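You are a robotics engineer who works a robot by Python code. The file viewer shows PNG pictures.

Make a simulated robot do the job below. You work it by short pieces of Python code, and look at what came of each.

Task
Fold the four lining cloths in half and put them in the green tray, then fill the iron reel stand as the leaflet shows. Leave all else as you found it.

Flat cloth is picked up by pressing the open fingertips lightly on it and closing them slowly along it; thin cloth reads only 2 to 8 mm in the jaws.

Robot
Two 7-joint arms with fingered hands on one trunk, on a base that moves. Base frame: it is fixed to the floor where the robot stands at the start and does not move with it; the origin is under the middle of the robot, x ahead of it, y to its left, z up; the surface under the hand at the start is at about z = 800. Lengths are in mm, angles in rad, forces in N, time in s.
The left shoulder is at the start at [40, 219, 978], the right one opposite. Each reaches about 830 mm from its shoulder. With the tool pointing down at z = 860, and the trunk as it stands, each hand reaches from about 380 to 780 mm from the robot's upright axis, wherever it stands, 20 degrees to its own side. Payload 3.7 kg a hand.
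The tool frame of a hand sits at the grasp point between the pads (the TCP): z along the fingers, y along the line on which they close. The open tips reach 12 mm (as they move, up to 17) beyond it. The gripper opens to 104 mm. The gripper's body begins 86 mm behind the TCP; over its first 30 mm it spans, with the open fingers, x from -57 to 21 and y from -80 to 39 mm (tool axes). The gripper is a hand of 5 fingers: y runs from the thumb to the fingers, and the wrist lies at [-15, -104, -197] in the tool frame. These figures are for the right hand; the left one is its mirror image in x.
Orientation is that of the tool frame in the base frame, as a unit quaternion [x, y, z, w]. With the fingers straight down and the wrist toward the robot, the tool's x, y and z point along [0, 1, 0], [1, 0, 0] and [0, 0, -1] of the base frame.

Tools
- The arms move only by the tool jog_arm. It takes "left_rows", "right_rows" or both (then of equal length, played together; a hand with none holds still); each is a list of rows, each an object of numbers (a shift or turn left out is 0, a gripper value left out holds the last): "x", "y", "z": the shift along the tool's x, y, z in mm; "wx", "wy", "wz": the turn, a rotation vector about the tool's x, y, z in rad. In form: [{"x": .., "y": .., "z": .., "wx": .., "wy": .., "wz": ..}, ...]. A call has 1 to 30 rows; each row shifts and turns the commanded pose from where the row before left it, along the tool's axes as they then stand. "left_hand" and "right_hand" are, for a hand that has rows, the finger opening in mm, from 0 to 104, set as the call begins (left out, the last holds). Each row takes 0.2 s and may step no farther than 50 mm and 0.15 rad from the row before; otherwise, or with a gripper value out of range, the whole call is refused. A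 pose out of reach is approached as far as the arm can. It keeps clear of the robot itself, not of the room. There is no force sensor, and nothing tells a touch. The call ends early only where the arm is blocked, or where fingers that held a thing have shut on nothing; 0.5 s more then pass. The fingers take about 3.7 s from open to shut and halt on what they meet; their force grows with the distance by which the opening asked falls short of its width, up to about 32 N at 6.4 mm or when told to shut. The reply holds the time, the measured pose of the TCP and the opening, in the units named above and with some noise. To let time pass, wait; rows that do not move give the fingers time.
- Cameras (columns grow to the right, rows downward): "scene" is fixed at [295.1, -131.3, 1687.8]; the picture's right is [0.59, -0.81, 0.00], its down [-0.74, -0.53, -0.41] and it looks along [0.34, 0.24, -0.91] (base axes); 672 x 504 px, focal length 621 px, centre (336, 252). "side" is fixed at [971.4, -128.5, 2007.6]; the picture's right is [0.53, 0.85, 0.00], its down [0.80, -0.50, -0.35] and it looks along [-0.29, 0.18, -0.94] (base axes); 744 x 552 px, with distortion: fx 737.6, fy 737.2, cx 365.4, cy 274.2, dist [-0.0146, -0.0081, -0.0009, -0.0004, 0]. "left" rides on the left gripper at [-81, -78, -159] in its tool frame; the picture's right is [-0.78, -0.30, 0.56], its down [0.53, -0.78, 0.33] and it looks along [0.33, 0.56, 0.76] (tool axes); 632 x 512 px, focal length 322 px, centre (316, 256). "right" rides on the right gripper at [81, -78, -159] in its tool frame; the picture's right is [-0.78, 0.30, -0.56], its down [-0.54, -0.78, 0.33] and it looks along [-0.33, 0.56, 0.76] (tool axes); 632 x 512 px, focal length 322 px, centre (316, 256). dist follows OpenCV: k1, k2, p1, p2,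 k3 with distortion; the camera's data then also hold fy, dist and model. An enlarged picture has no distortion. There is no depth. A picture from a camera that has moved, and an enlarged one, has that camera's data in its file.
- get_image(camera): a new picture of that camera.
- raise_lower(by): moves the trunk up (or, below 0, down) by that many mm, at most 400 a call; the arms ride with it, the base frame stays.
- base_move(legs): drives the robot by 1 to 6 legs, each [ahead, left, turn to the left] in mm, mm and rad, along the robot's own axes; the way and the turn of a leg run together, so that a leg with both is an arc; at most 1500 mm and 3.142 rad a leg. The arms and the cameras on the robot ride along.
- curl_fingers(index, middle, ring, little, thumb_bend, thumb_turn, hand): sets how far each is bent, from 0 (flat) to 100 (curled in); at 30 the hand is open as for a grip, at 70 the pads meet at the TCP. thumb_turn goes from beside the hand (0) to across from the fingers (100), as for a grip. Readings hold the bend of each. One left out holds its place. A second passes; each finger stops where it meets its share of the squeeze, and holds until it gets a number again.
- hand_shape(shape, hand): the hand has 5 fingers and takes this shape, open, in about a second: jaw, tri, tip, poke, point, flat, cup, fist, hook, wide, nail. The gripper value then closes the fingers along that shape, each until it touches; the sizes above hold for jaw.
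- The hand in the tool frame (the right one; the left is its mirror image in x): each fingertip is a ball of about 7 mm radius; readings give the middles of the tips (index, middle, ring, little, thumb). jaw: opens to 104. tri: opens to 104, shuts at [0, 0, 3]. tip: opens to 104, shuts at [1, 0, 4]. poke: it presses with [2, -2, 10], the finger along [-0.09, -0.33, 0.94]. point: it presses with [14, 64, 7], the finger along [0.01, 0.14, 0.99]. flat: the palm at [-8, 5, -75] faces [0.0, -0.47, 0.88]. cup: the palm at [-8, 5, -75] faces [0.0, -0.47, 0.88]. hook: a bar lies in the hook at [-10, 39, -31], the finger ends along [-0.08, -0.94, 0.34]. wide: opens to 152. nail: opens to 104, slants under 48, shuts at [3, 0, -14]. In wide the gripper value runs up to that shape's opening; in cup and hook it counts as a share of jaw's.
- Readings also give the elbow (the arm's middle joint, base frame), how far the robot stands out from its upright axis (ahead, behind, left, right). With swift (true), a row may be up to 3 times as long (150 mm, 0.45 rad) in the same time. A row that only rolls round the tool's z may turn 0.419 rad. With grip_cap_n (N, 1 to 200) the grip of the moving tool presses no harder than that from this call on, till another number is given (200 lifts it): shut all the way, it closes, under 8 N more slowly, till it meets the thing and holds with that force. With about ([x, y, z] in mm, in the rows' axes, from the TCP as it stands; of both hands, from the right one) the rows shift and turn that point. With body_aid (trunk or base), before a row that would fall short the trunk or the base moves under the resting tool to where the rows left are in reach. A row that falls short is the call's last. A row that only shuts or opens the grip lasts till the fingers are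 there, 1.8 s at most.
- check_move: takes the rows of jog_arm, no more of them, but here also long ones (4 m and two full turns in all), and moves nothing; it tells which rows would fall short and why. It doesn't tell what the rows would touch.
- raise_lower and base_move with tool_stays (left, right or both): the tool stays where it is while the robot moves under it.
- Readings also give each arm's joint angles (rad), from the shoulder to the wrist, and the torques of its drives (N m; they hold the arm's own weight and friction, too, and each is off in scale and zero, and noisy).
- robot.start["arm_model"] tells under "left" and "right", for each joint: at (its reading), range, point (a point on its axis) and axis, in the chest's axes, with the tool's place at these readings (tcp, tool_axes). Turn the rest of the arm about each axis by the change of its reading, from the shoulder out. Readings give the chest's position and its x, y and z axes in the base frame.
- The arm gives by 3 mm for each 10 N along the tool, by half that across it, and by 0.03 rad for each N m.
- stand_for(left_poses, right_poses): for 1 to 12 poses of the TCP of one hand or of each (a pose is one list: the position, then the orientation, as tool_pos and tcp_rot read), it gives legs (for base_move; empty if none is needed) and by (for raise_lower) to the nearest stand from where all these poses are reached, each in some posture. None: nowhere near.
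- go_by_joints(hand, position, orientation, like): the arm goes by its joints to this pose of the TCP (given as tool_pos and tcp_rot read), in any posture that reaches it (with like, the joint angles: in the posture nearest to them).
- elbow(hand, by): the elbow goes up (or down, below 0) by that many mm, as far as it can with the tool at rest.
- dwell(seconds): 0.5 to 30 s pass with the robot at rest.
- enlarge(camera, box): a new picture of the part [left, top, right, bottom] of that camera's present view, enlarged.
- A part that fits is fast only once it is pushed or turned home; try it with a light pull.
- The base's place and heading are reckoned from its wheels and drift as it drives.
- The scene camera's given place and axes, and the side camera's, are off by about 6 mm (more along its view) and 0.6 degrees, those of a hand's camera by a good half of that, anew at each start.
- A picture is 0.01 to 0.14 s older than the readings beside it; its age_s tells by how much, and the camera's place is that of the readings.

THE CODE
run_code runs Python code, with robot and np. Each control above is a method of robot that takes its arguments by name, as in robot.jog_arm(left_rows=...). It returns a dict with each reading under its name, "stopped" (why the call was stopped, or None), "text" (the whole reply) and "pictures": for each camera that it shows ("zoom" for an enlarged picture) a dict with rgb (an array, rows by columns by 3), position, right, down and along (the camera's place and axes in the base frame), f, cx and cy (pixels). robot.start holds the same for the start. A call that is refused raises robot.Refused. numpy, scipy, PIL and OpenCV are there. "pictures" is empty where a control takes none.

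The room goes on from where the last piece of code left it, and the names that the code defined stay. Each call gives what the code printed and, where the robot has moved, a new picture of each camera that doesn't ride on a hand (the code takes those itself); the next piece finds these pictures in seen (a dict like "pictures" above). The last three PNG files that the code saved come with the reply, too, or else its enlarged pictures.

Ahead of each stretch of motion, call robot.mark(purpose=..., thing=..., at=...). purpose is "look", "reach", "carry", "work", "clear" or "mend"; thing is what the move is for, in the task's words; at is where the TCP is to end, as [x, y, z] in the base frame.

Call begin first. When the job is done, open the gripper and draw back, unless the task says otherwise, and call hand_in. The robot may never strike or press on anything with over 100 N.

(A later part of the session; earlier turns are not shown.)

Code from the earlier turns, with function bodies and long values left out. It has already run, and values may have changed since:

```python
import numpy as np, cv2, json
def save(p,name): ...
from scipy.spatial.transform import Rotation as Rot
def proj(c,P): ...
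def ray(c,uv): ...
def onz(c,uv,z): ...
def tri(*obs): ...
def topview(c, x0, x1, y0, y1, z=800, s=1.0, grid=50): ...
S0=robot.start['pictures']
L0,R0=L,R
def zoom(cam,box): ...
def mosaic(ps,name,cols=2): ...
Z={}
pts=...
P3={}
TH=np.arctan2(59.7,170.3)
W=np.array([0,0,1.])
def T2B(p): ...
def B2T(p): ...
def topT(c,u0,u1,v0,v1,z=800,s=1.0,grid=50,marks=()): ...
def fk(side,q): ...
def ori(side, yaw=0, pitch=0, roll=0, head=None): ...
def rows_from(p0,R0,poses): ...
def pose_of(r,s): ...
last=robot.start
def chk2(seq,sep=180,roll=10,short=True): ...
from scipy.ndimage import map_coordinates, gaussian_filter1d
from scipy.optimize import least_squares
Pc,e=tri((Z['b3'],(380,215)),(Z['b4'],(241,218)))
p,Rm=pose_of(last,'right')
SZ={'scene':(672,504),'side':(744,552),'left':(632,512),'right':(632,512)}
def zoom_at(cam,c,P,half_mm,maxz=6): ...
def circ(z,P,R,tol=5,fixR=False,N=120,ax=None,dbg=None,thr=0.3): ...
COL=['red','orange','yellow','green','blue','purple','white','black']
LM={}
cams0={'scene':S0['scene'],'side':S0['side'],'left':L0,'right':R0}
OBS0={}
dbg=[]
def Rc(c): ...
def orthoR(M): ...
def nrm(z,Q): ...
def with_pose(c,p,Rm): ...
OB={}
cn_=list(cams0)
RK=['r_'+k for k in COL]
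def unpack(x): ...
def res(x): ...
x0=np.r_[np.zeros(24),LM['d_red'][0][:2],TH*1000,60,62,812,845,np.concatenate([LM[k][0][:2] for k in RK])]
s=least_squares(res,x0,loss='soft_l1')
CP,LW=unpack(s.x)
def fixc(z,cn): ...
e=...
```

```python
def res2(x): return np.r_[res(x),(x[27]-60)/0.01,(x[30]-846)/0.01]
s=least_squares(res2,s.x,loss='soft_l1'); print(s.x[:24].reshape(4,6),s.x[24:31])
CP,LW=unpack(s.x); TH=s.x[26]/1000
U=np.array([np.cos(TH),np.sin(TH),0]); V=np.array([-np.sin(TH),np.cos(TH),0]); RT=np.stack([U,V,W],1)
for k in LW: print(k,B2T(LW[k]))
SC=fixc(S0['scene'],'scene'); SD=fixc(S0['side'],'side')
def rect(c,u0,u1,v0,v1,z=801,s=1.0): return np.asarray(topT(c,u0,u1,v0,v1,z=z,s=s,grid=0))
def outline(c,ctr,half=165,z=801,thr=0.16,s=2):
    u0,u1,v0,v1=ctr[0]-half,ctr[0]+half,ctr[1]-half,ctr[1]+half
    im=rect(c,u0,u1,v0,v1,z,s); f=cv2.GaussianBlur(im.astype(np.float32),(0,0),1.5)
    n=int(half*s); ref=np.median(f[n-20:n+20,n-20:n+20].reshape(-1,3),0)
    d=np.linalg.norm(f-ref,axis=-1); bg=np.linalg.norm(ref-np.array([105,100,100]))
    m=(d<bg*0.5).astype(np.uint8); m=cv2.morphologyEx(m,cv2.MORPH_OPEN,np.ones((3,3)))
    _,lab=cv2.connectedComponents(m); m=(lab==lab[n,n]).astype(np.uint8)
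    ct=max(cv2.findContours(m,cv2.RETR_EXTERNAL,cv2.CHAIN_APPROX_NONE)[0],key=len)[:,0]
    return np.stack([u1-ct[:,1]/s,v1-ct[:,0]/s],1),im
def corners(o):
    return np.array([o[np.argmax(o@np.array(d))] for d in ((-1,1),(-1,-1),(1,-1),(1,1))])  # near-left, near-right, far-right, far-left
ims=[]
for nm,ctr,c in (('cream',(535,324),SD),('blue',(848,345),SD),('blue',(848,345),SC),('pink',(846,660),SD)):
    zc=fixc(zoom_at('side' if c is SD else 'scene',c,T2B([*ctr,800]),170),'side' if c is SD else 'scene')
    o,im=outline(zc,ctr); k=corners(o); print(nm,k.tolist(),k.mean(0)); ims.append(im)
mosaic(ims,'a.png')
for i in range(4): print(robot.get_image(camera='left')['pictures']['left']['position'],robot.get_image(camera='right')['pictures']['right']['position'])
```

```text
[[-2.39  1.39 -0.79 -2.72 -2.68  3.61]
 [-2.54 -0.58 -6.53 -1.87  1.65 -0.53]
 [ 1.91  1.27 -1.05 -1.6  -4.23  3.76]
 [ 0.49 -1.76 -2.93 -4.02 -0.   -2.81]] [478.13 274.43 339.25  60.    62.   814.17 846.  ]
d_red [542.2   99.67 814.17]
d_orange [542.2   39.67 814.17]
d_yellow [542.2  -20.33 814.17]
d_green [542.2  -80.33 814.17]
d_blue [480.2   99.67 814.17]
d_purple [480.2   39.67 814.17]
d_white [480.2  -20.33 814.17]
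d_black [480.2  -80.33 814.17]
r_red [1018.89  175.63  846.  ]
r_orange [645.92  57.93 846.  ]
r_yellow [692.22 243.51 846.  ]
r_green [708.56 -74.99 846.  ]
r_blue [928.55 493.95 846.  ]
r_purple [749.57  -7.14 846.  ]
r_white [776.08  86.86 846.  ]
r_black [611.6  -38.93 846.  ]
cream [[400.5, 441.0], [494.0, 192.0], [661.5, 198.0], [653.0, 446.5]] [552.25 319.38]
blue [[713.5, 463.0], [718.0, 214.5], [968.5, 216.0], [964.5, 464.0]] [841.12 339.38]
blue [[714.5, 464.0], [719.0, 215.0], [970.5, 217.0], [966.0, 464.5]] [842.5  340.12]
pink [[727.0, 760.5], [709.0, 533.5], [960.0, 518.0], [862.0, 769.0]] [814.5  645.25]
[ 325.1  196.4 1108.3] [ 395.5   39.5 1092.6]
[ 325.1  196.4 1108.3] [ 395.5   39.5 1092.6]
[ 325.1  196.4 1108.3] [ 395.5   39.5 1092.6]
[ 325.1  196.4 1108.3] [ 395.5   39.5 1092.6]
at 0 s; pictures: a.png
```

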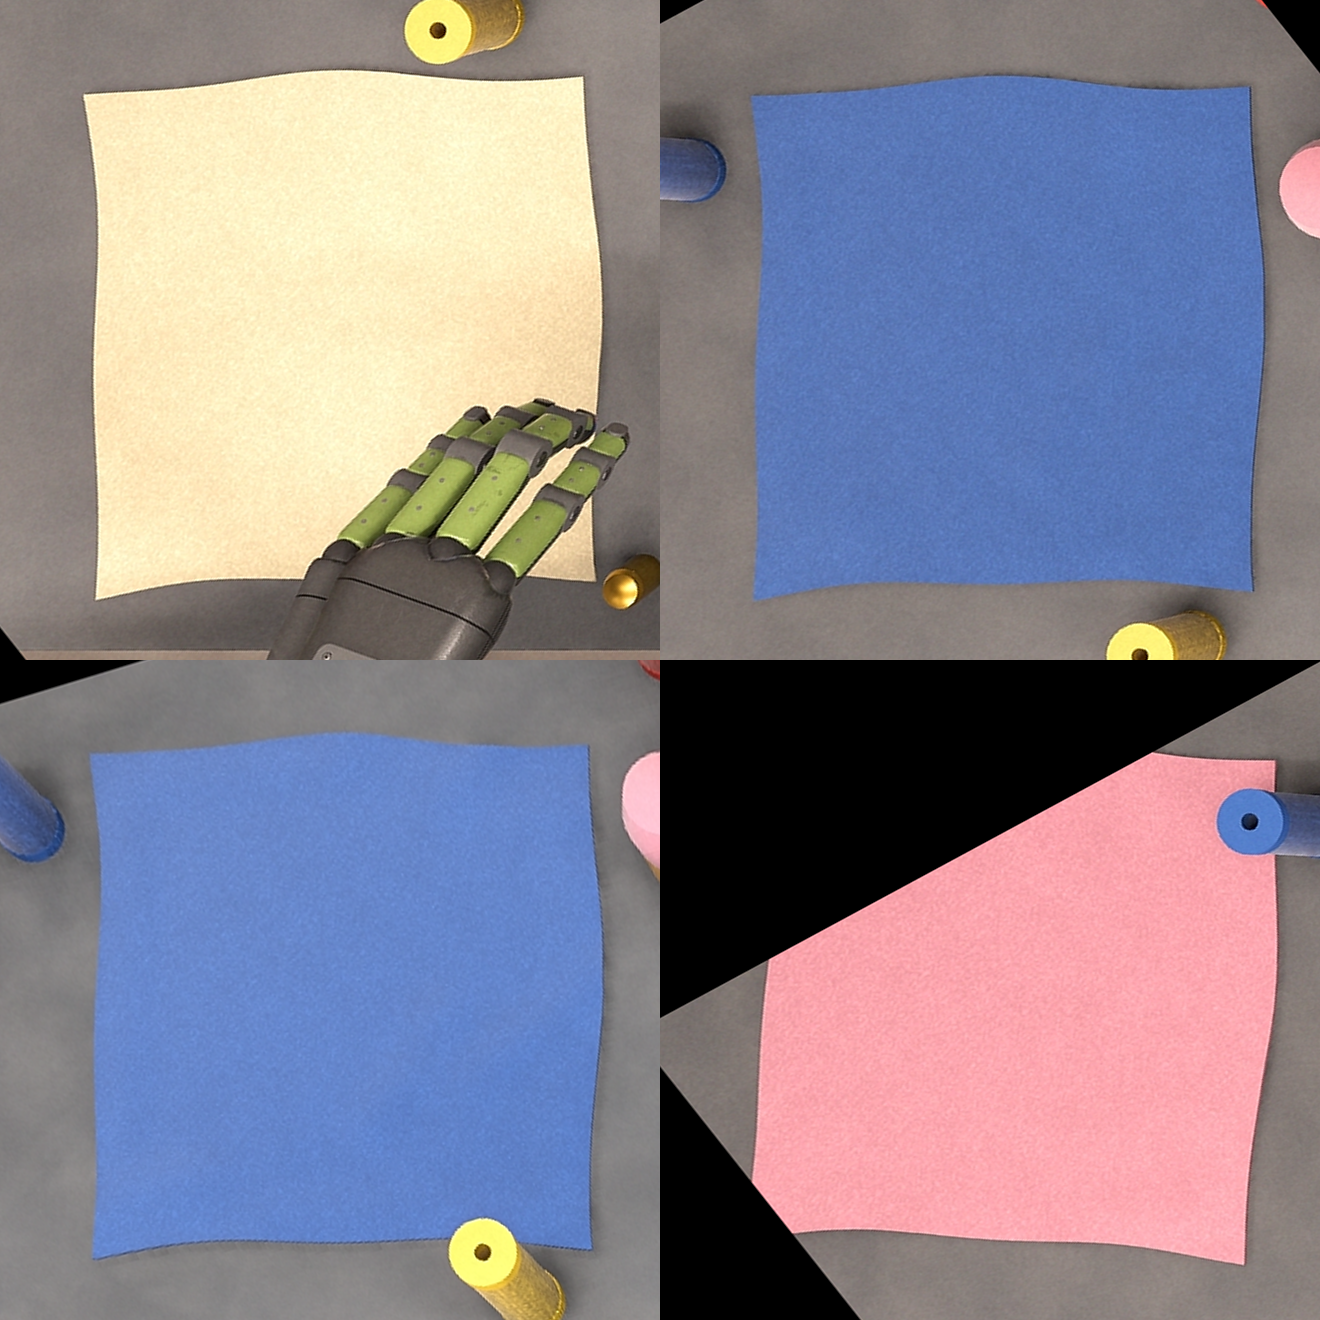

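```python
from scipy.spatial.transform import Slerp
from scipy.interpolate import PchipInterpolator, CubicSpline
np.set_printoptions(precision=1,suppress=True)
SIDES=('left','right'); CMD={s:pose_of(last,s) for s in SIDES}; LOG=[]
def upd(r,resync=()):
    global last
    last=r; LOG.append({k:v for k,v in r.items() if k not in('pictures','text')})
    for s in resync: CMD[s]=pose_of(r,s)
    if r['stopped']: print('STOPPED:',r['stopped']); print(r['text'])
    return r
def show(sides=SIDES):
    for s in sides:
        p,Rm=pose_of(last,s); e=Rot.from_matrix(Rm@CMD[s][1].T).as_rotvec()
        print(s,'T',B2T(p),'err',B2T(p-CMD[s][0]),'rot mrad',B2T(e)*1000,'grip',last[s+'_grip_width'],'elbowT',B2T(last[s+'_elbow']))
        print('   q',last[s+'_joint angles'],'tq',last[s+'_joint torques'])
    print('t',last['t'],'base T',B2T([*last['robot x, y, heading'][:2],0]),last['robot x, y, heading'][2],'chest',B2T(last['chest position']))
def base_pose():
    c=np.array(last['chest position']); ax=np.array(last['chest axes']); x,y,h=last['robot x, y, heading']
    return np.array([x,y]),h
def drive(u,v,head=None,**kw):
    head=TH if head is None else head
    xy,h=base_pose(); d=T2B([u,v,0])[:2]-xy; dh=head-h
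    d=Rot.from_euler('z',-h).as_matrix()[:2,:2]@d
    if abs(dh)>0.004:
        M=np.array([[np.sin(dh),-(1-np.cos(dh))],[1-np.cos(dh),np.sin(dh)]])/dh; d=np.linalg.solve(M,d)
    else: dh=0.
    r=robot.base_move(legs=[[float(d[0]),float(d[1]),float(dh)]],**kw); return upd(r,SIDES)
def path(start,wps,n,ease=(1,1)):
    """smooth path through waypoints [(p,R),...], n rows, slow at both ends"""
    P=np.array([start[0]]+[w[0] for w in wps]); Rs=[start[1]]+[w[1] for w in wps]
    rv=np.array([Rot.from_matrix(r@Rs[0].T).as_rotvec() for r in Rs])
    seg=np.maximum(np.linalg.norm(np.diff(P,axis=0),axis=1),np.linalg.norm(np.diff(rv,axis=0),axis=1)*300)+1e-6
    t=np.r_[0,np.cumsum(seg)]/seg.sum()
    Pt=B2T(P); fp=PchipInterpolator(t,Pt); fr=PchipInterpolator(t,rv)
    k=(np.arange(n)+0.5)/n; w=np.ones(n)
    if ease[0]: w*=np.sin(np.clip(k/(0.3*ease[0]),0,1)*np.pi/2)
    if ease[1]: w*=np.sin(np.clip((1-k)/(0.3*ease[1]),0,1)*np.pi/2)
    tt=np.cumsum(w)/w.sum()
    return [(T2B(fp(x)),Rot.from_rotvec(fr(x)).as_matrix()@Rs[0]) for x in tt]
def maxstep(start,poses):
    rows=rows_from(*start,poses)
    return max(np.linalg.norm([r['x'],r['y'],r['z']]) for r in rows),max(np.linalg.norm([r['wx'],r['wy'],r['wz']]) for r in rows)
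def play(traj,grip=None,check=True,**kw):
    for s in traj:
        kw[s+'_rows']=rows_from(*CMD[s],traj[s])
    if check:
        t=robot.check_move(**{s+'_rows':kw[s+'_rows'] for s in traj})['text']
        if 'every row is in reach' not in t: print(t); raise RuntimeError('reach')
    if grip is not None:
        for s in traj: kw[s+'_hand']=float(grip[s] if isinstance(grip,dict) else grip)
    r=robot.jog_arm(**kw)
    for s in traj: CMD[s]=traj[s][-1]
    upd(r,tuple(traj) if r['stopped'] else ())
    return r
def move(wps,grip=None,vmax=40,wmax=0.11,nmin=2,ease=(1,1),**kw):
    for n in range(nmin,31):
        tr={s:path(CMD[s],wps[s],n,ease) for s in wps}
        ms=[maxstep(CMD[s],tr[s]) for s in tr]
        if max(m[0] for m in ms)<=vmax and max(m[1] for m in ms)<=wmax: break
    return play(tr,grip,**kw)
def pose(s,uvz,**o): return (T2B(uvz),ori(s,**o))
robot.mark(purpose='reach',thing='cream lining cloth',at=T2B([533,316,815]).tolist())
r=drive(50,316); print(r['text']); show()
```

```text
t: 2.6
left_tool_pos: [237.3, 703.3, 949.4]
left_tcp_rot: [0.582, 0.813, -0.003, -0.003]
left_grip_width: 103.7
left_shape: jaw
left_bend: [30.0, 30.0, 30.0, 30.0, 30.0, 97.0]
left_fingertips: [[-5.9, 58.2, 2.8], [11.1, 58.4, 3.2], [28.0, 60.2, -0.1], [43.6, 56.6, -19.1], [0.3, -58.6, 1.6]]
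left_joint angles: [1.684, 1.203, -1.028, 2.173, 1.447, -1.712, 0.906]
left_joint torques: [9.9, -0.79, 6.65, -1.77, -0.51, 0.44, 0.16]
left_elbow: [-60.9, 843.8, 1003.1]
right_tool_pos: [406.8, 424.8, 934.5]
right_tcp_rot: [0.582, 0.813, 0.001, -0.003]
right_grip_width: 103.7
right_shape: jaw
right_bend: [30.0, 30.0, 30.0, 30.0, 30.0, 97.0]
right_fingertips: [[5.7, 57.6, 3.9], [-10.3, 59.0, 4.5], [-28.0, 59.3, -0.5], [-42.7, 56.4, -19.4], [0.0, -58.4, 2.3]]
right_joint angles: [1.855, 0.449, -1.386, 1.859, 1.267, -1.679, 1.372]
right_joint torques: [15.78, -0.7, 5.87, -0.6, -0.66, 0.2, 0.07]
right_elbow: [360.1, 92.1, 1064.1]
trunk travel left (down, up): [-214.0, 257.0]
robot x, y, heading: [-55.0, 307.1, 0.333]
stands out: [550.0, 430.0, 580.0, 400.0]
chest position: [-53.6, 310.1, 977.0]
chest axes: [[0.9455, 0.3257, -0.001], [-0.3257, 0.9455, -0.0018], [0.0004, 0.002, 1.0]]
left T [457.8 584.2 949.4] err [0. 0. 0.] rot mrad [0. 0. 0.] grip 103.7 elbowT [ 223.4  816.  1003.1]
   q [1.684, 1.203, -1.028, 2.173, 1.447, -1.712, 0.906] tq [9.9, -0.79, 6.65, -1.77, -0.51, 0.44, 0.16]
right T [525.  265.2 934.5] err [0. 0. 0.] rot mrad [0. 0. 0.] grip 103.7 elbowT [ 370.2  -33.  1064.1]
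   q [1.855, 0.449, -1.386, 1.859, 1.267, -1.679, 1.372] tq [15.78, -0.7, 5.87, -0.6, -0.66, 0.2, 0.07]
t 2.6 base T [ 50.3 307.9   0. ] 0.333 chest [ 52.7 310.3 977. ]
at 3 s; pictures: scene, side
```

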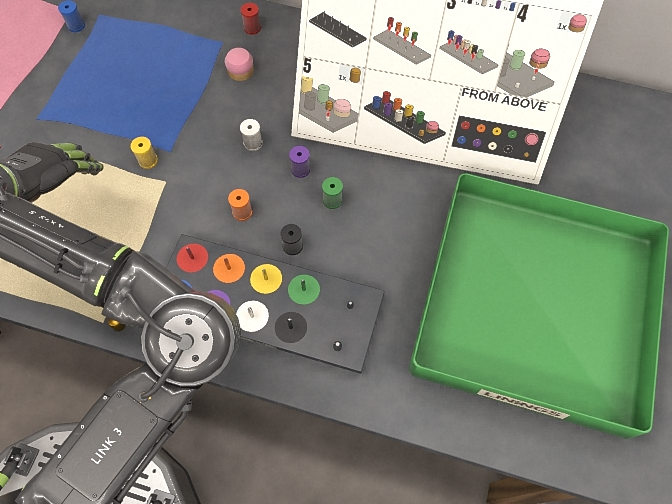

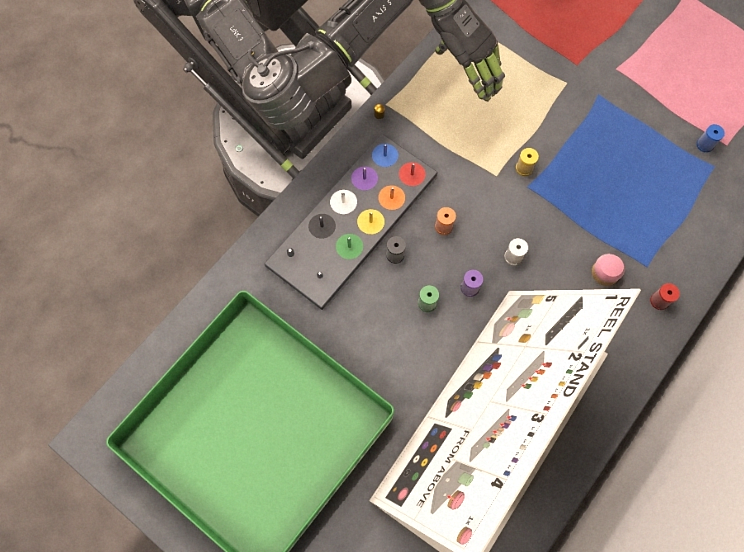

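```python
def pic(cn): return robot.get_image(camera=cn)['pictures'][cn]
# camera mount corrections (in the camera's own axes) from the start adjustment
MC={}
for cn in SIDES:
    R0_=orthoR(Rc(cams0[cn])); MC[cn]=(R0_.T@(CP[cn][0]-cams0[cn]['position']),R0_.T@CP[cn][1])
DR=[np.zeros(3),0.0]   # told -> world: rotation about z by DR[1], then shift DR[0]
def Rz(a): return Rot.from_euler('z',a).as_matrix()
def told2w(p,Rm=None):
    q=Rz(DR[1])@np.asarray(p,float)+DR[0]; return q if Rm is None else (q,Rz(DR[1])@Rm)
def w2told(p,Rm=None):
    q=Rz(-DR[1])@(np.asarray(p,float)-DR[0]); return q if Rm is None else (q,Rz(-DR[1])@Rm)
def handcam(c,cn):
    R0_=orthoR(Rc(c)); return with_pose(c,*told2w(c['position']+R0_@MC[cn][0],R0_@MC[cn][1]))
L1=handcam(pic('left'),'left'); R1=handcam(pic('right'),'right')
mosaic([L1,R1],'a.png')
mk=[B2T(LW[k]) for k in RK]
topT(L1,330,1130,0,900,z=801).save('b.png'); topT(R1,330,1130,0,900,z=801).save('c.png')
zc=fixc(zoom_at('side',SD,T2B([535,320,800]),170),'side'); o,im=outline(zc,(535,320)); print(corners(o))
```

```text
[[370.5 485. ]
 [370.5 155.5]
 [700.  155.5]
 [700.  485. ]]
at 3 s; pictures: a.png, b.png, c.png
```

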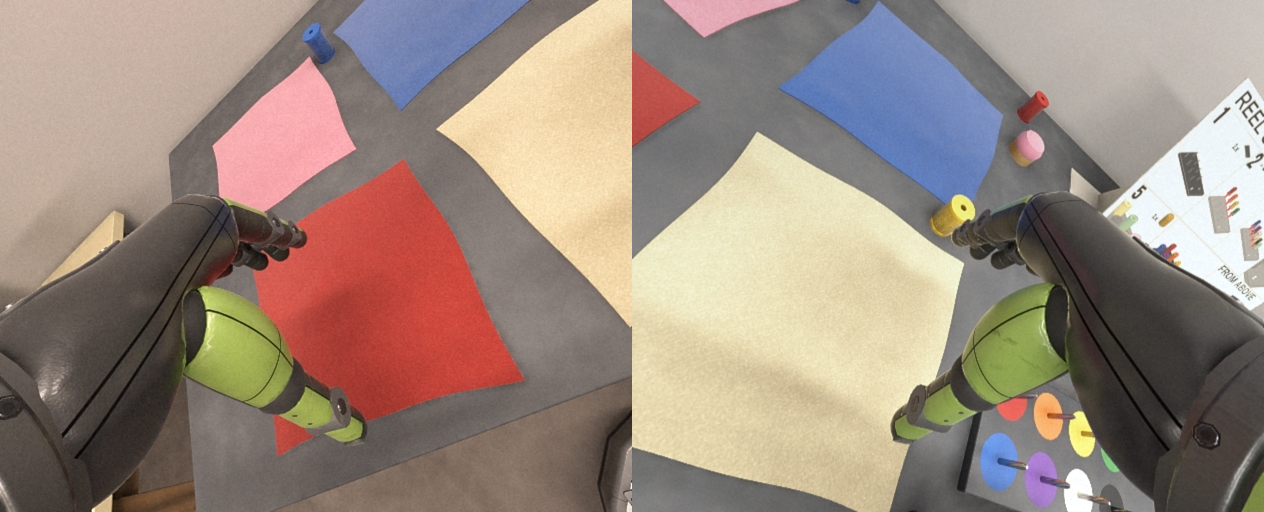

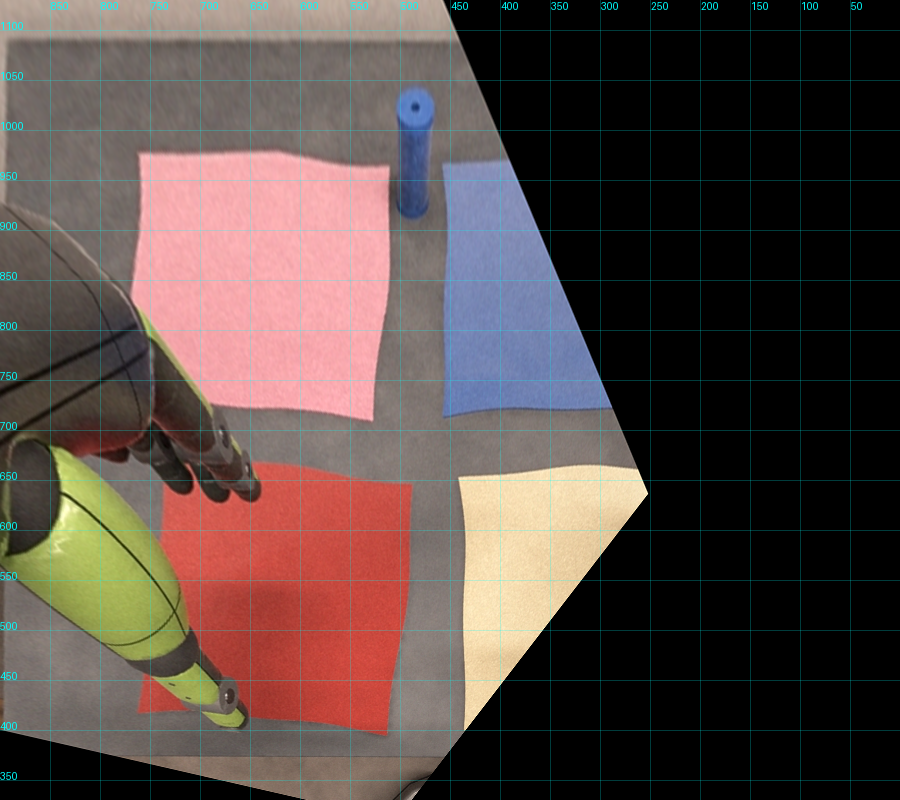

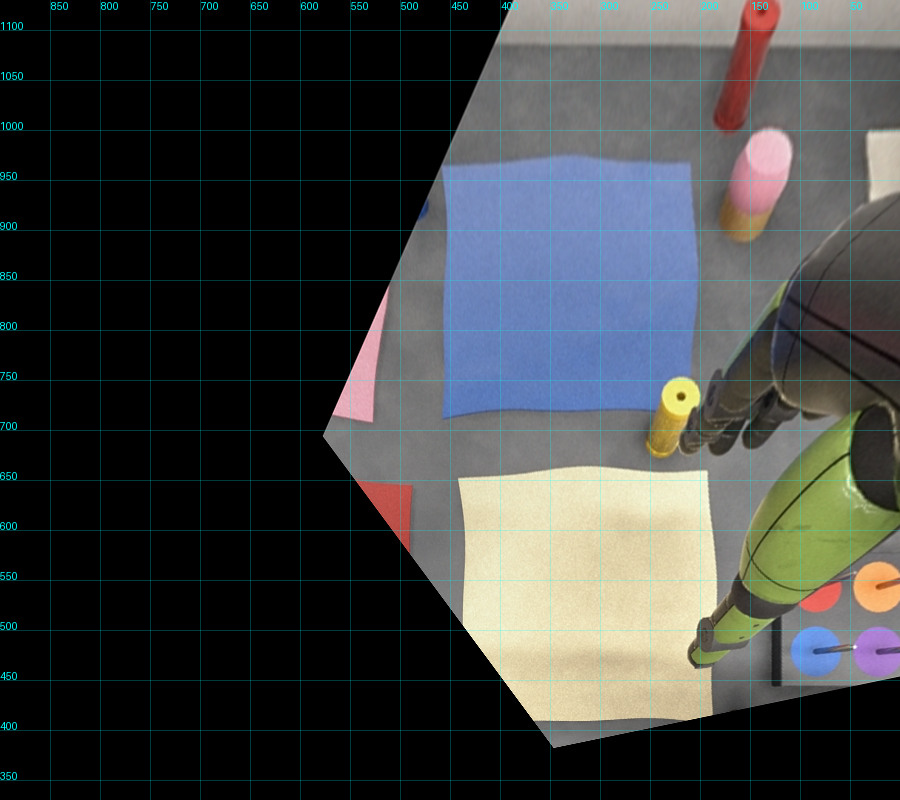

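```python
def corner_fit(z,P,sg,half=24,s=8,dbg=None):
    # P: table coords guess; sg: (su,sv) direction of the corner seen from the cloth's middle
    u0,u1,v0,v1=P[0]-half,P[0]+half,P[1]-half,P[1]+half
    im=rect(z,u0,u1,v0,v1,801,s); f=cv2.GaussianBlur(im.astype(np.float32),(0,0),1.5); n=half*s
    def at(du,dv): i,j=int(n-du*s),int(n-dv*s); return np.median(f[i-10:i+10,j-10:j+10].reshape(-1,3),0)
    a=at(-sg[0]*17,-sg[1]*17); b=at(-sg[0]*17,sg[1]*14); b2=at(sg[0]*14,-sg[1]*17); b=(b+b2)/2
    m=(np.linalg.norm(f-a,axis=-1)<0.5*np.linalg.norm(a-b)).astype(np.uint8)
    _,lab=cv2.connectedComponents(m); l=lab[int(n+sg[0]*17*s),int(n+sg[1]*17*s)]
    if l==0: return None
    ct=max(cv2.findContours((lab==l).astype(np.uint8),cv2.RETR_EXTERNAL,cv2.CHAIN_APPROX_NONE)[0],key=len)[:,0]
    o=np.stack([u1-ct[:,1]/s,v1-ct[:,0]/s],1); k=o[np.argmax(o@np.array(sg))]; d=o-k; r=np.linalg.norm(d,axis=1)
    e1=o[(r>1.5)&(r<10)&(abs(d[:,0])>abs(d[:,1]))]; e2=o[(r>1.5)&(r<10)&(abs(d[:,0])<abs(d[:,1]))]
    if len(e1)<10 or len(e2)<10: return None
    p1=np.polyfit(e1[:,0],e1[:,1],1); p2=np.polyfit(e2[:,1],e2[:,0],1)
    if abs(p1[0])>0.35 or abs(p2[0])>0.35 or np.std(np.polyval(p1,e1[:,0])-e1[:,1])>0.25 or np.std(np.polyval(p2,e2[:,1])-e2[:,0])>0.25: return None
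    q=np.linalg.solve([[-p1[0],1],[1,-p2[0]]],[p1[1],p2[1]])
    if dbg is not None:
        I=im.copy(); cv2.drawMarker(I,(int((v1-q[1])*s),int((u1-q[0])*s)),(255,0,255)); dbg.append(cv2.resize(I,(192,192)))
    return np.array([*q,801.])
SG={'NL':(-1,1),'NR':(-1,-1),'FR':(1,-1),'FL':(1,1)}
guess={'cream':{'NL':(400,442),'NR':(409,192),'FR':(662,198),'FL':(653,447)},'blue':{'NL':(714,463),'NR':(718,215),'FR':(969,216),'FL':(965,464)},
       'pink':{'NR':(709,533),'FR':(961,518),'FL':(977,767)},'red':{'FR':(645,494),'NR':(394,518),'NL':(417,768)}}
CL={}; dbg=[]
for nm,g in guess.items():
    for k,P in g.items():
        z=zoom_at('side',SD,T2B([*P,801]),30)
        if z is None: continue
        q=corner_fit(fixc(z,'side'),P,SG[k],dbg=dbg); print(nm,k,q)
        if q is not None: CL[(nm,k)]=q
PRESENT=set(RK); DISCS=set('d_'+k for k in COL)
def observe(cn,dbg=None,tol=9,extra=None):
    raw=pic(cn); c=handcam(raw,cn); obs=[]
    def zz(P,h):
        z=zoom_at(cn,c,P,h); return None if z is None else with_pose(z,c['position'],Rc(c))
    for k in list(PRESENT)+list(DISCS):
        P=LW[k]
        if np.linalg.norm(P-c['position'])>800: continue
        z=zz(P,34 if k[0]=='d' else 28)
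        if z is None: continue
        if k[0]=='d':
            Q,r,fr,rms=circ(z,P,24.,tol=tol,dbg=dbg); ok=fr>0.45 and abs(r-24)<0.5
        else:
            Q,r,fr,rms=circ(z,P,16.,tol=tol); ok=fr>0.4 and abs(r-16)<0.8
            if ok: Q,r,fr,rms=circ(z,Q,4.,tol=4,dbg=dbg); ok=fr>0.7 and abs(r-4)<0.3
        if ok: obs.append((k,P,nrm(z,Q)))
    for (nm,k),P in CL.items():
        z=zz(T2B(P),36)
        if z is None: continue
        q=corner_fit(z,P,SG[k],dbg=dbg)
        if q is not None: obs.append((nm+k,T2B(P),nrm(z,T2B(q))))
    return raw,c,obs
def pnp(c,obs,sp=(8,8,2),sa=(4,4,10),sig=0.25,verbose=True):
    R0_=orthoR(Rc(c))
    def f(x):
        Rm=Rot.from_rotvec(x[3:]/1000).as_matrix()@R0_; r=[]
        for k,P,o in obs:
            d=Rm.T@(P-c['position']-x[:3]); r+=list((d[:2]/d[2]-o)*d[2]/sig)
        return np.r_[r,x[:3]/sp,x[3:]/sa]
    s=least_squares(f,np.zeros(6),loss='soft_l1')
    if verbose: print('  pnp n',len(obs),'dpos T',B2T(s.x[:3]),'drot mrad',B2T(s.x[3:]),'res',{o[0]:round(float(e),2) for o,e in zip(obs,np.linalg.norm(s.fun[:-6].reshape(-1,2),axis=1)*sig)})
    return with_pose(c,c['position']+s.x[:3],Rot.from_rotvec(s.x[3:]/1000).as_matrix()@R0_)
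def fit_drift(data):
    # data: [(cn,raw,obs)]: fit x,y,heading of the told frame, a few loose terms for each camera
    def cam(x,i):
        cn,raw,obs=data[i]; R0_=orthoR(Rc(raw)); p=raw['position']+R0_@MC[cn][0]; Rm=R0_@MC[cn][1]
        y=x[3+6*i:9+6*i]; return Rz(x[2]/1000)@p+[x[0],x[1],0]+y[:3],Rot.from_rotvec(y[3:]/1000).as_matrix()@Rz(x[2]/1000)@Rm
    def f(x):
        r=[]
        for i,(cn,raw,obs) in enumerate(data):
            p,Rm=cam(x,i)
            for k,P,o in obs:
                d=Rm.T@(P-p); r+=list((d[:2]/d[2]-o)*d[2]/0.3)
            r+=list(x[3+6*i:6+6*i]/1.5)+list(x[6+6*i:9+6*i]/3)
        return np.r_[r,(x[:2]-DR[0][:2])/30,(x[2]-DR[1]*1000)/15]
    s=least_squares(f,np.r_[DR[0][:2],DR[1]*1000,np.zeros(6*len(data))],loss='soft_l1')
    DR[0]=np.array([s.x[0],s.x[1],0]); DR[1]=s.x[2]/1000
    print('drift T',B2T(DR[0]),'mrad',round(s.x[2],1),'rest',s.x[3:].reshape(-1,6),[[o[0] for o in d[2]] for d in data])
def locate(cns=SIDES,dbg=None,tol=9):
    data=[]; out={}
    for cn in cns:
        raw,c,obs=observe(cn,dbg,tol); data.append((cn,raw,obs))
    fit_drift(data)
    for cn,raw,obs in data: out[cn]=pnp(handcam(raw,cn),obs,sp=(2,2,2),sa=(4,4,4))
    return out
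HC=locate(dbg=dbg)
for nm,k in (('pink','FL'),('red','NR'),('red','NL')):
    P=guess[nm][k]; z=zoom_at('left',HC['left'],T2B([*P,801]),36); q=corner_fit(with_pose(z,HC['left']['position'],Rc(HC['left'])),P,SG[k],dbg=dbg); print(nm,k,q)
    if q is not None: CL[(nm,k)]=q
mosaic(dbg,'a.png',6); L1=HC['left']
topT(L1,330,1030,400,900,z=801,s=1.5).save('b.png')
zl=with_pose(zoom('left',[0,150,440,512]),L1['position'],Rc(L1)); save(zl,'c.png')
```

```text
cream NL [390.6 466.  801. ]
cream NR [409.7 191.7 801. ]
cream FR [661.9 197.9 801. ]
cream FL [653.  447.4 801. ]
blue NL [713.  463.5 801. ]
blue NR [717.5 213.9 801. ]
blue FR [969.8 215.8 801. ]
blue FL [965.3 464.7 801. ]
pink NR [709.2 533.1 801. ]
pink FR None
red FR [646.2 493.3 801. ]
drift T [3.3 1.8 0. ] mrad 5.0 rest [[ 0.2 -0.6 -1.1  2.5 -1.   0.1]
 [-0.2  0.6  0.4 -1.1 -0.1 -0.1]] [['r_blue', 'creamNL', 'creamFL', 'blueNL', 'blueFL', 'pinkNR', 'redFR'], ['r_yellow', 'r_red', 'd_black', 'd_red', 'd_green', 'd_purple', 'd_white', 'd_yellow', 'd_orange', 'd_blue', 'creamFR', 'creamFL', 'blueNL', 'blueFR', 'pinkNR', 'redFR']]
  pnp n 7 dpos T [-0.1 -1.6 -2.1] drot mrad [ 4.7 -3.4  0.4] res {'r_blue': 0.69, 'creamNL': 31.54, 'creamFL': 0.14, 'blueNL': 0.34, 'blueFL': 0.49, 'pinkNR': 0.15, 'redFR': 0.22}
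  pnp n 16 dpos T [0.1 0.7 0.4] drot mrad [-1.2  0.3 -0.2] res {'r_yellow': 0.23, 'r_red': 0.49, 'd_black': 0.04, 'd_red': 0.09, 'd_green': 0.1, 'd_purple': 0.1, 'd_white': 0.03, 'd_yellow': 0.04, 'd_orange': 0.07, 'd_blue': 0.13, 'creamFR': 0.37, 'creamFL': 0.24, 'blueNL': 0.2, 'blueFR': 0.38, 'pinkNR': 0.29, 'redFR': 0.28}
pink FL [977.1 768.2 801. ]
red NR [396.2 517.2 801. ]
red NL [416.9 765.7 801. ]
at 3 s; pictures: a.png, b.png, c.png
```

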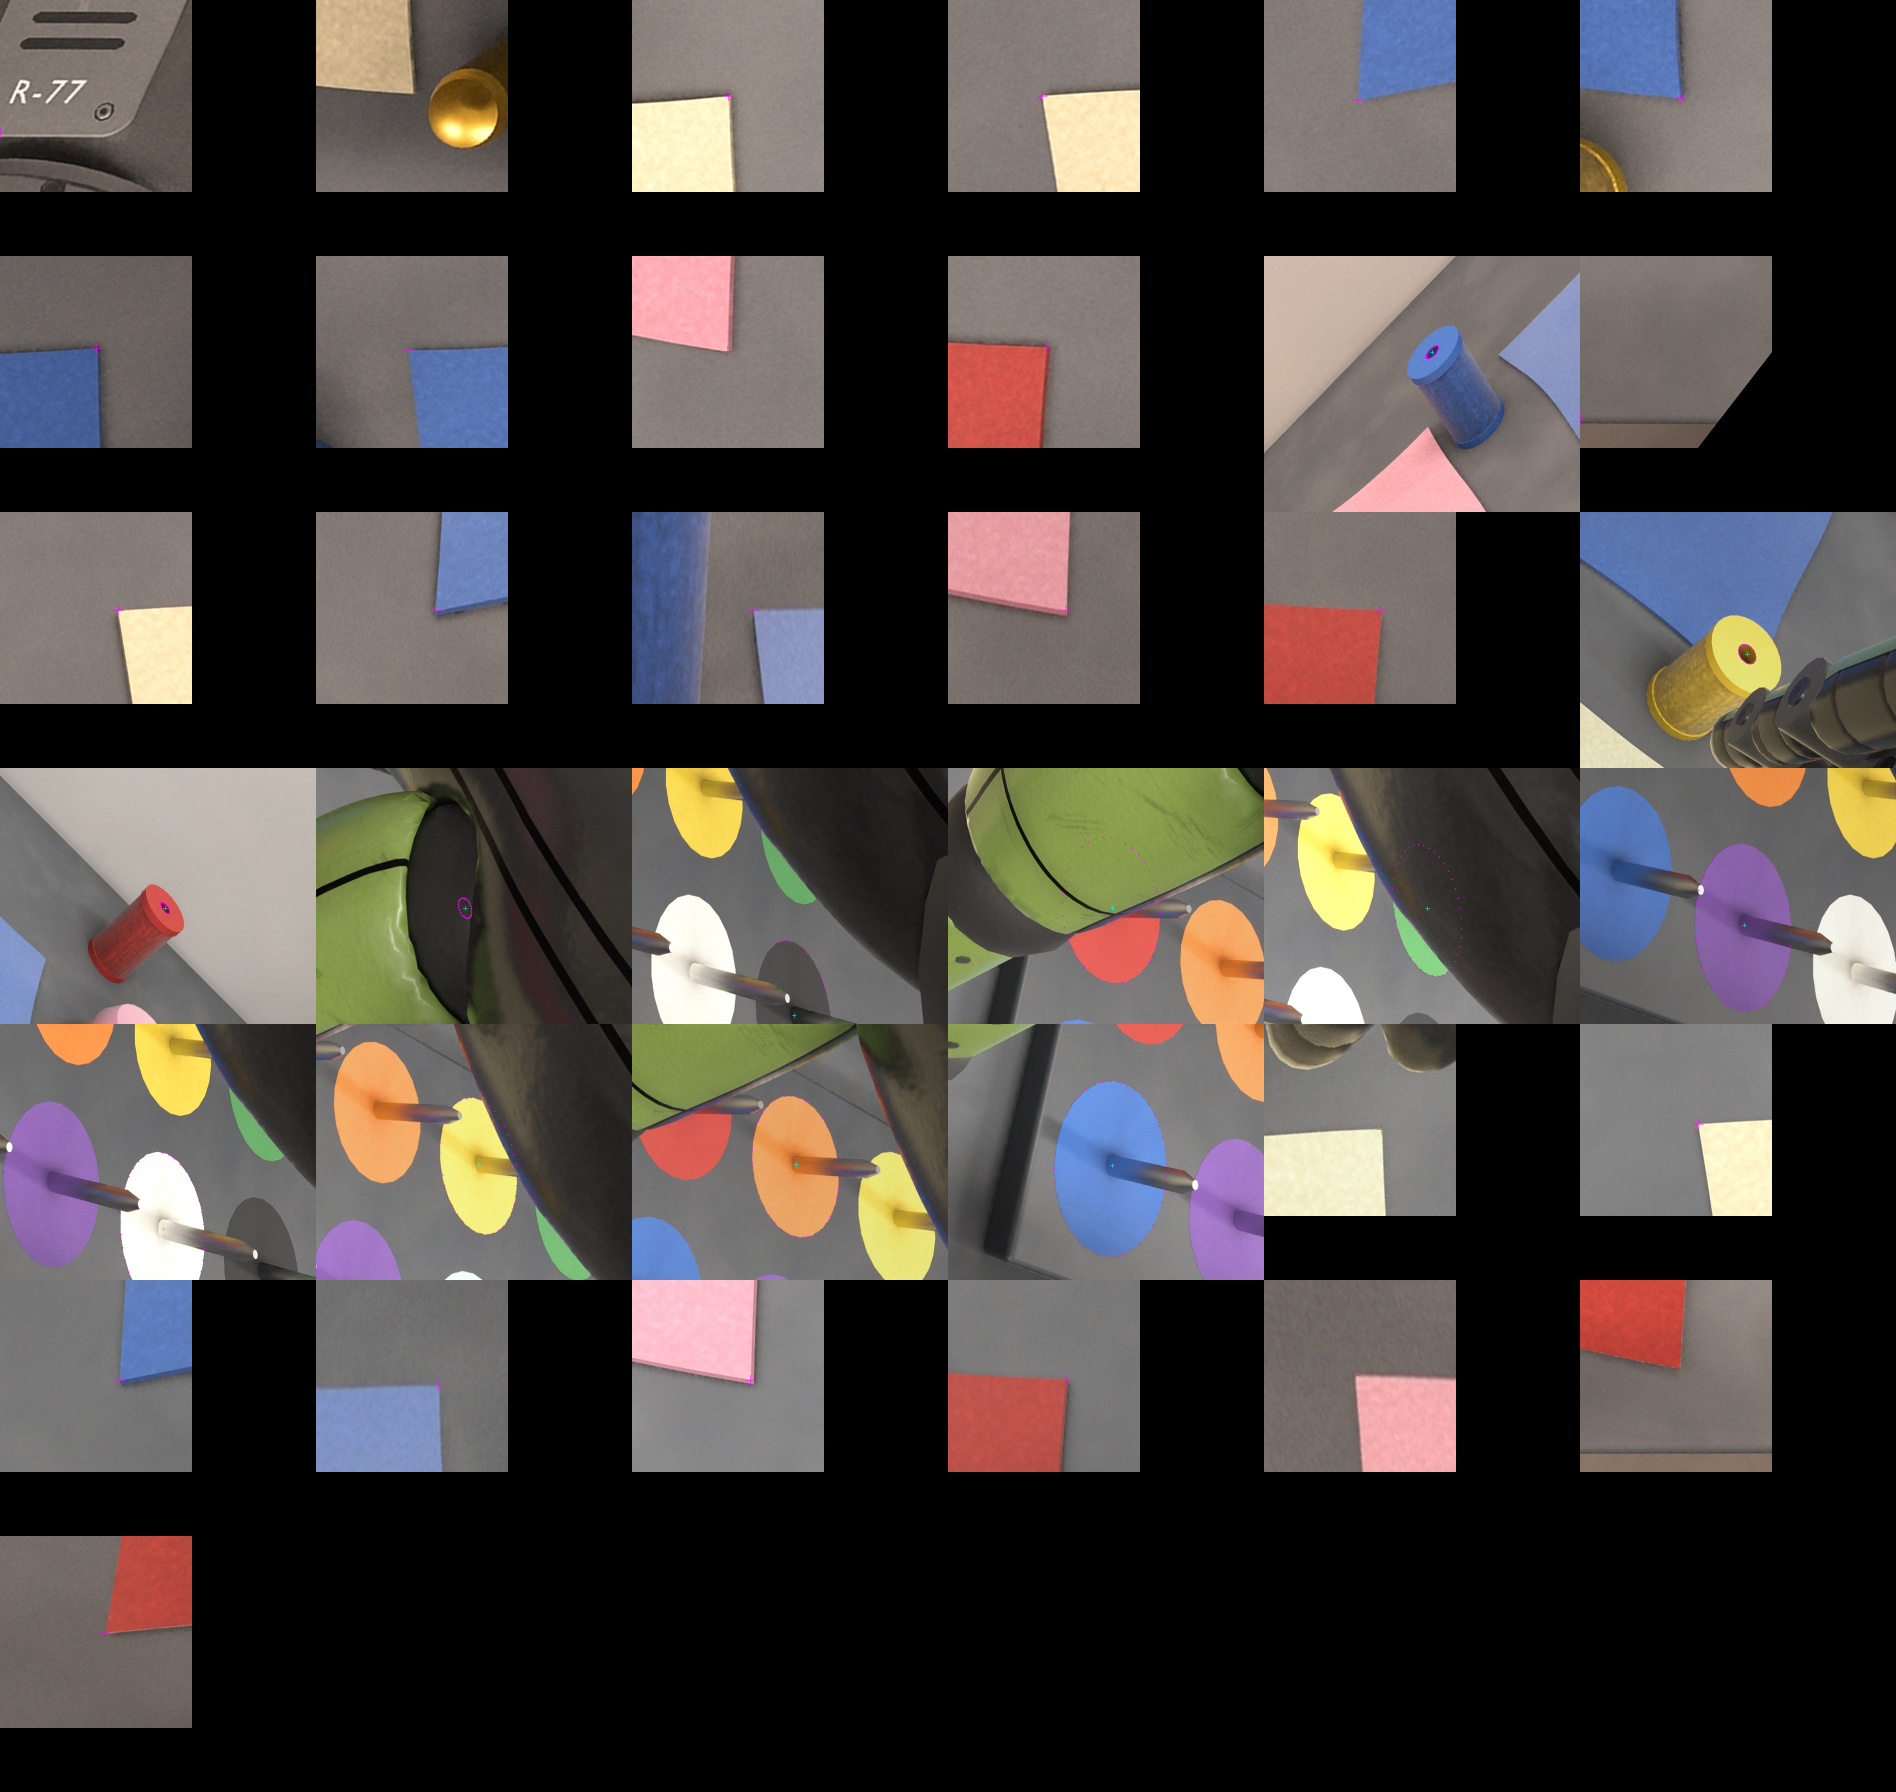

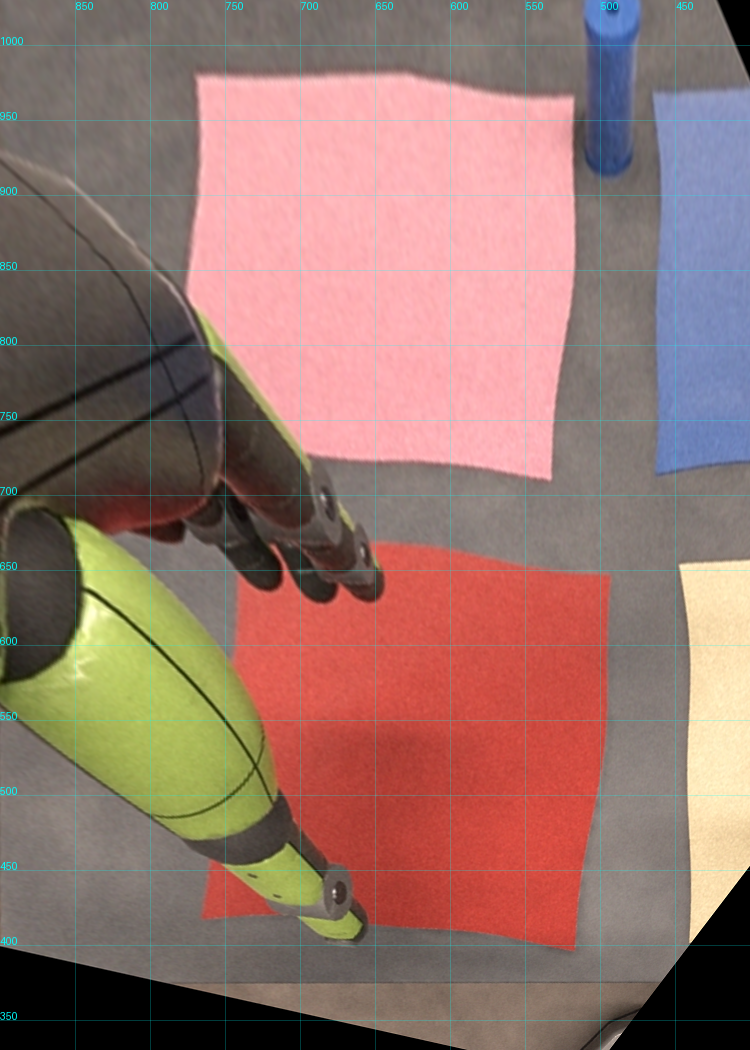

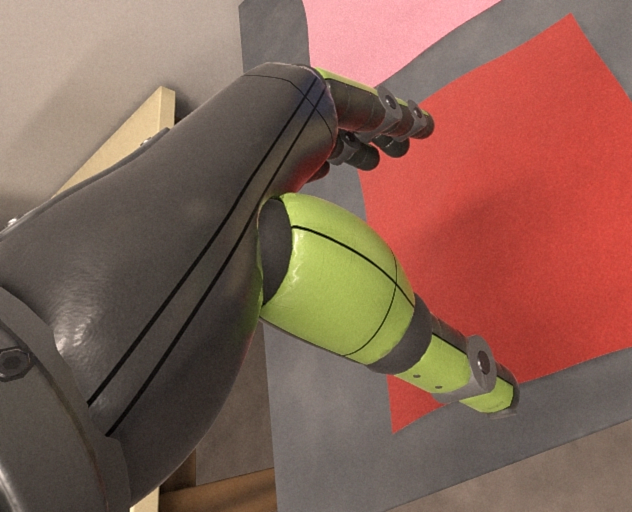

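```python
CL[('cream','NL')]=np.array([400.,442.,801]); CL[('pink','FR')]=np.array([962.,518.,801])
print('left table',[B2T(onz(zl,uv,800)) for uv in ((163,87),(158,490))], 'leg',B2T(onz(zl,(160,495),0)))
OFF={s:np.zeros(3) for s in SIDES}   # true minus told, table axes
def wp(s,uvz,**o): return w2told(T2B(np.array(uvz,float)-OFF[s]),ori(s,**o))
SEP=182; ROLL=8
def pair(u,v,z,yaw=0,pitch=0,sep=None,roll=None,dz=(0,0)):
    sep=SEP if sep is None else sep; roll=ROLL if roll is None else roll; a=np.radians(yaw)
    return {s:wp(s,[u-sg*sep/2*np.sin(a),v+sg*sep/2*np.cos(a),z+d],yaw=yaw,pitch=pitch,roll=roll) for s,sg,d in (('left',1,dz[0]),('right',-1,dz[1]))}
def seq(*ps): return {s:[p[s] for p in ps] for s in ps[0]}
def tips(s):
    p,Rm=told2w(*pose_of(last,s)); return B2T(np.array(last[s+'_fingertips'])@Rm.T+p)+OFF[s]
G=(534,316,1.6)
robot.mark(purpose='reach',thing='cream lining cloth',at=pair(G[0],G[1],818,G[2])['right'][0].tolist())
r=move(seq(pair(G[0],G[1],832,G[2])),grip=54,nmin=9); show()
for s in SIDES: print(s,last[s+'_fingertips'],last[s+'_bend']); print(tips(s))
HC=locate(); mosaic([HC['left'],HC['right']],'a.png')
```

```text
left table [array([1087.2, 1126.9,  800. ]), array([ 457.6, 1082.3,  800. ])] leg [ 638.5 2572.5    0. ]
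left T [529.7 401.6 833.1] err [-0.4 -0.9  1.1] rot mrad [3.1 0.8 2.6] grip 53.4 elbowT [348.6 714.5 954.9]
   q [1.461, 0.7, -1.264, 2.077, 0.998, -1.564, 1.374] tq [14.86, 0.74, 7.76, 0.31, -0.61, 0.25, 0.1]
right T [533.1 219.5 832.6] err [-1.2 -1.   0.6] rot mrad [ 0.2  1.7 -0. ] grip 52.9 elbowT [ 341.9 -103.7  990.2]
   q [1.614, 0.707, -1.449, 2.046, 1.073, -1.407, 1.377] tq [14.99, -1.14, 6.33, 0.19, -0.65, 0.34, 0.07]
t 5.6 base T [ 50.3 307.9   0. ] 0.333 chest [ 52.9 308.7 976.5]
left [[-5.7, 34.5, 4.1], [11.0, 34.3, 4.5], [27.0, 35.1, 0.1], [42.7, 36.2, -11.9], [0.1, -35.2, 2.4]] [50.0, 49.0, 49.0, 49.0, 50.0, 100.0]
[[565.7 401.  829.8]
 [565.  417.4 827.1]
 [565.3 433.9 829.3]
 [565.9 451.1 839.1]
 [495.9 404.8 830.7]]
right [[5.9, 34.0, 4.0], [-10.6, 34.6, 4.1], [-27.2, 35.6, 0.1], [-42.8, 36.3, -12.4], [0.6, -35.0, 2.5]] [50.0, 50.0, 49.0, 49.0, 50.0, 100.0]
[[569.2 231.4 829.4]
 [570.2 215.1 827. ]
 [571.7 198.1 828.6]
 [572.9 180.9 838.8]
 [500.3 224.  830.3]]
drift T [2.8 3.2 0. ] mrad 2.9 rest [[ 0.9 -0.6 -0.4  1.3  0.7 -0.7]
 [-0.9  0.6 -0.4 -4.1 -3.8  0.8]] [['r_yellow', 'r_blue', 'creamFR', 'blueNL', 'blueFL', 'pinkFL', 'pinkFR'], ['r_yellow', 'r_red', 'r_purple', 'r_white', 'd_red', 'd_blue', 'creamFL', 'blueFR']]
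  pnp n 7 dpos T [ 0.8 -1.  -0.4] drot mrad [ 1.8  0.4 -0.5] res {'r_yellow': 0.64, 'r_blue': 0.18, 'creamFR': 0.09, 'blueNL': 0.58, 'blueFL': 0.7, 'pinkFL': 0.16, 'pinkFR': 3.52}
  pnp n 8 dpos T [-0.7  1.  -0.4] drot mrad [-5.4 -2.2  0.7] res {'r_yellow': 0.23, 'r_red': 0.36, 'r_purple': 0.02, 'r_white': 0.1, 'd_red': 0.14, 'd_blue': 0.11, 'creamFL': 0.24, 'blueFR': 0.41}
at 6 s; pictures: scene, side, a.png
```

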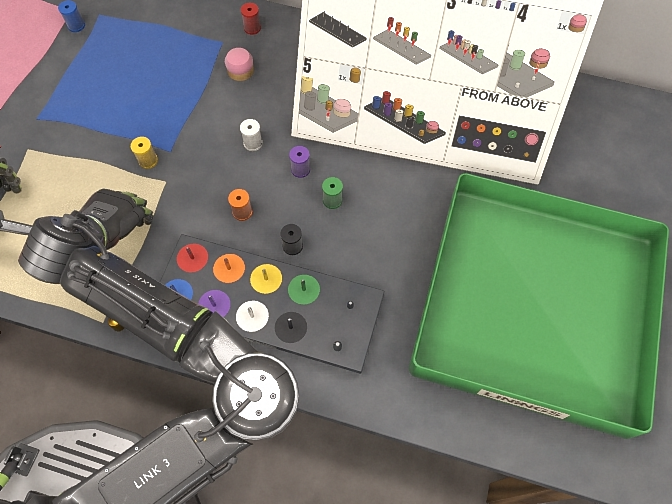

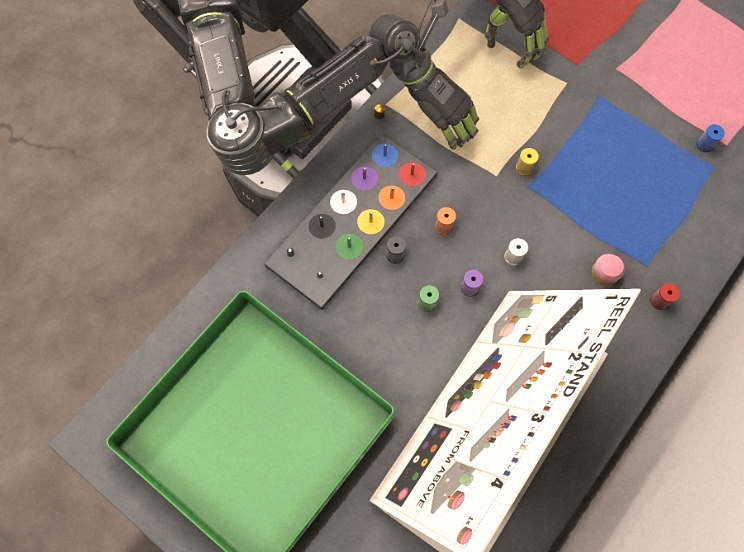

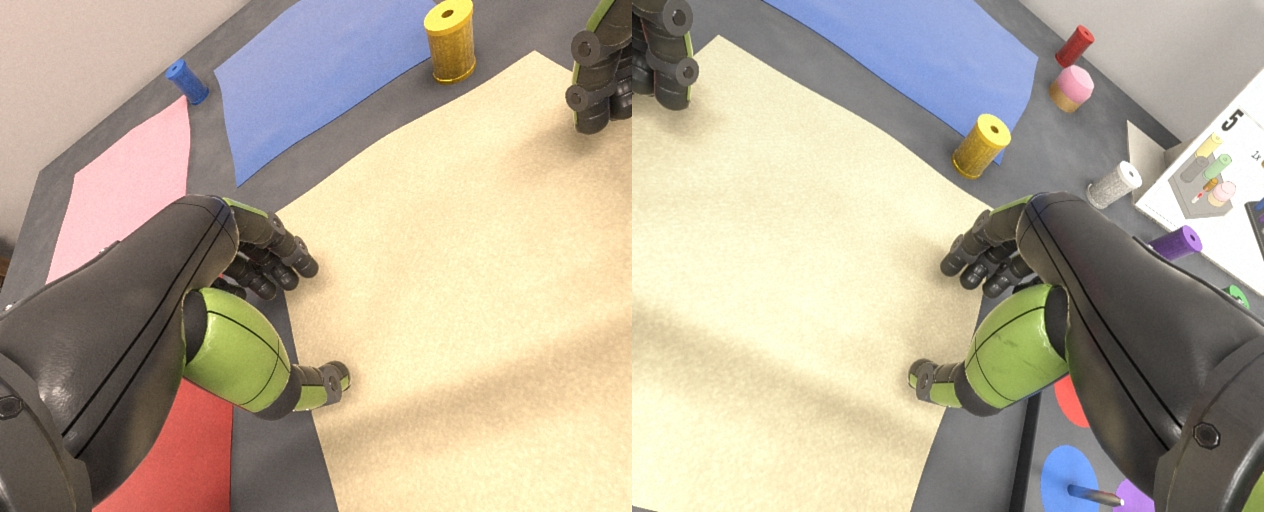

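```python
def force(s,ref):
    q=last[s+'_joint angles']; p,Rm,P,A=fk(s,q); J=np.array([np.cross(a,p-pp) for a,pp in zip(A,P)])/1000
    dt=np.array(last[s+'_joint torques'])-np.array(ref[s+'_joint torques'])
    return -np.linalg.lstsq(J,dt,rcond=None)[0]
ref=last
r=move(seq(pair(G[0],G[1],811,G[2],pitch=2.5)),vmax=7); show()
for s in SIDES: print(s,force(s,ref),last[s+'_fingertips'],last[s+'_bend']); print(tips(s)[:,2])
def tipzoom(cn,half=60):
    c=pic(cn); p,Rm=pose_of(last,cn); return zoom_at(cn,c,p,half)
mosaic([tipzoom('left'),tipzoom('right'),zoom('left',[500,30,632,190]),zoom('right',[0,10,132,170])],'a.png')
```

```text
left T [528.3 401.2 812.4] err [-1.5 -1.   1.4] rot mrad [-0.8  0.3 -0.5] grip 53.4 elbowT [343.9 719.7 941.9]
   q [1.408, 0.717, -1.295, 2.122, 0.895, -1.527, 1.408] tq [14.42, 0.15, 7.26, 0.07, -0.74, 0.24, 0.01]
right T [532.8 219.3 814.9] err [-1.6 -1.   3.9] rot mrad [-0.7  0.6  0.7] grip 52.9 elbowT [ 339.8 -107.2  978.1]
   q [1.569, 0.721, -1.473, 2.086, 0.97, -1.377, 1.415] tq [11.87, -1.32, 3.64, -0.04, -0.21, 0.21, -0.07]
t 6.7 base T [ 50.3 307.9   0. ] 0.333 chest [ 52.2 308.8 976.8]
left [-1.5  1.4  1.8] [[-5.7, 34.5, 4.1], [11.0, 34.3, 4.5], [27.0, 35.1, 0.1], [42.7, 36.2, -11.9], [0.1, -35.2, 2.4]] [50.0, 49.0, 49.0, 49.0, 50.0, 100.0]
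[810.6 807.9 810.  819.8 808.5]
right [-1.6 -1.   7.6] [[5.9, 34.0, 4.0], [-10.6, 34.6, 4.1], [-27.2, 35.6, 0.1], [-42.8, 36.3, -12.4], [0.6, -35.0, 2.5]] [50.0, 50.0, 49.0, 49.0, 50.0, 100.0]
[813.2 810.9 812.6 822.8 811. ]
at 7 s; pictures: scene, side, a.png
```

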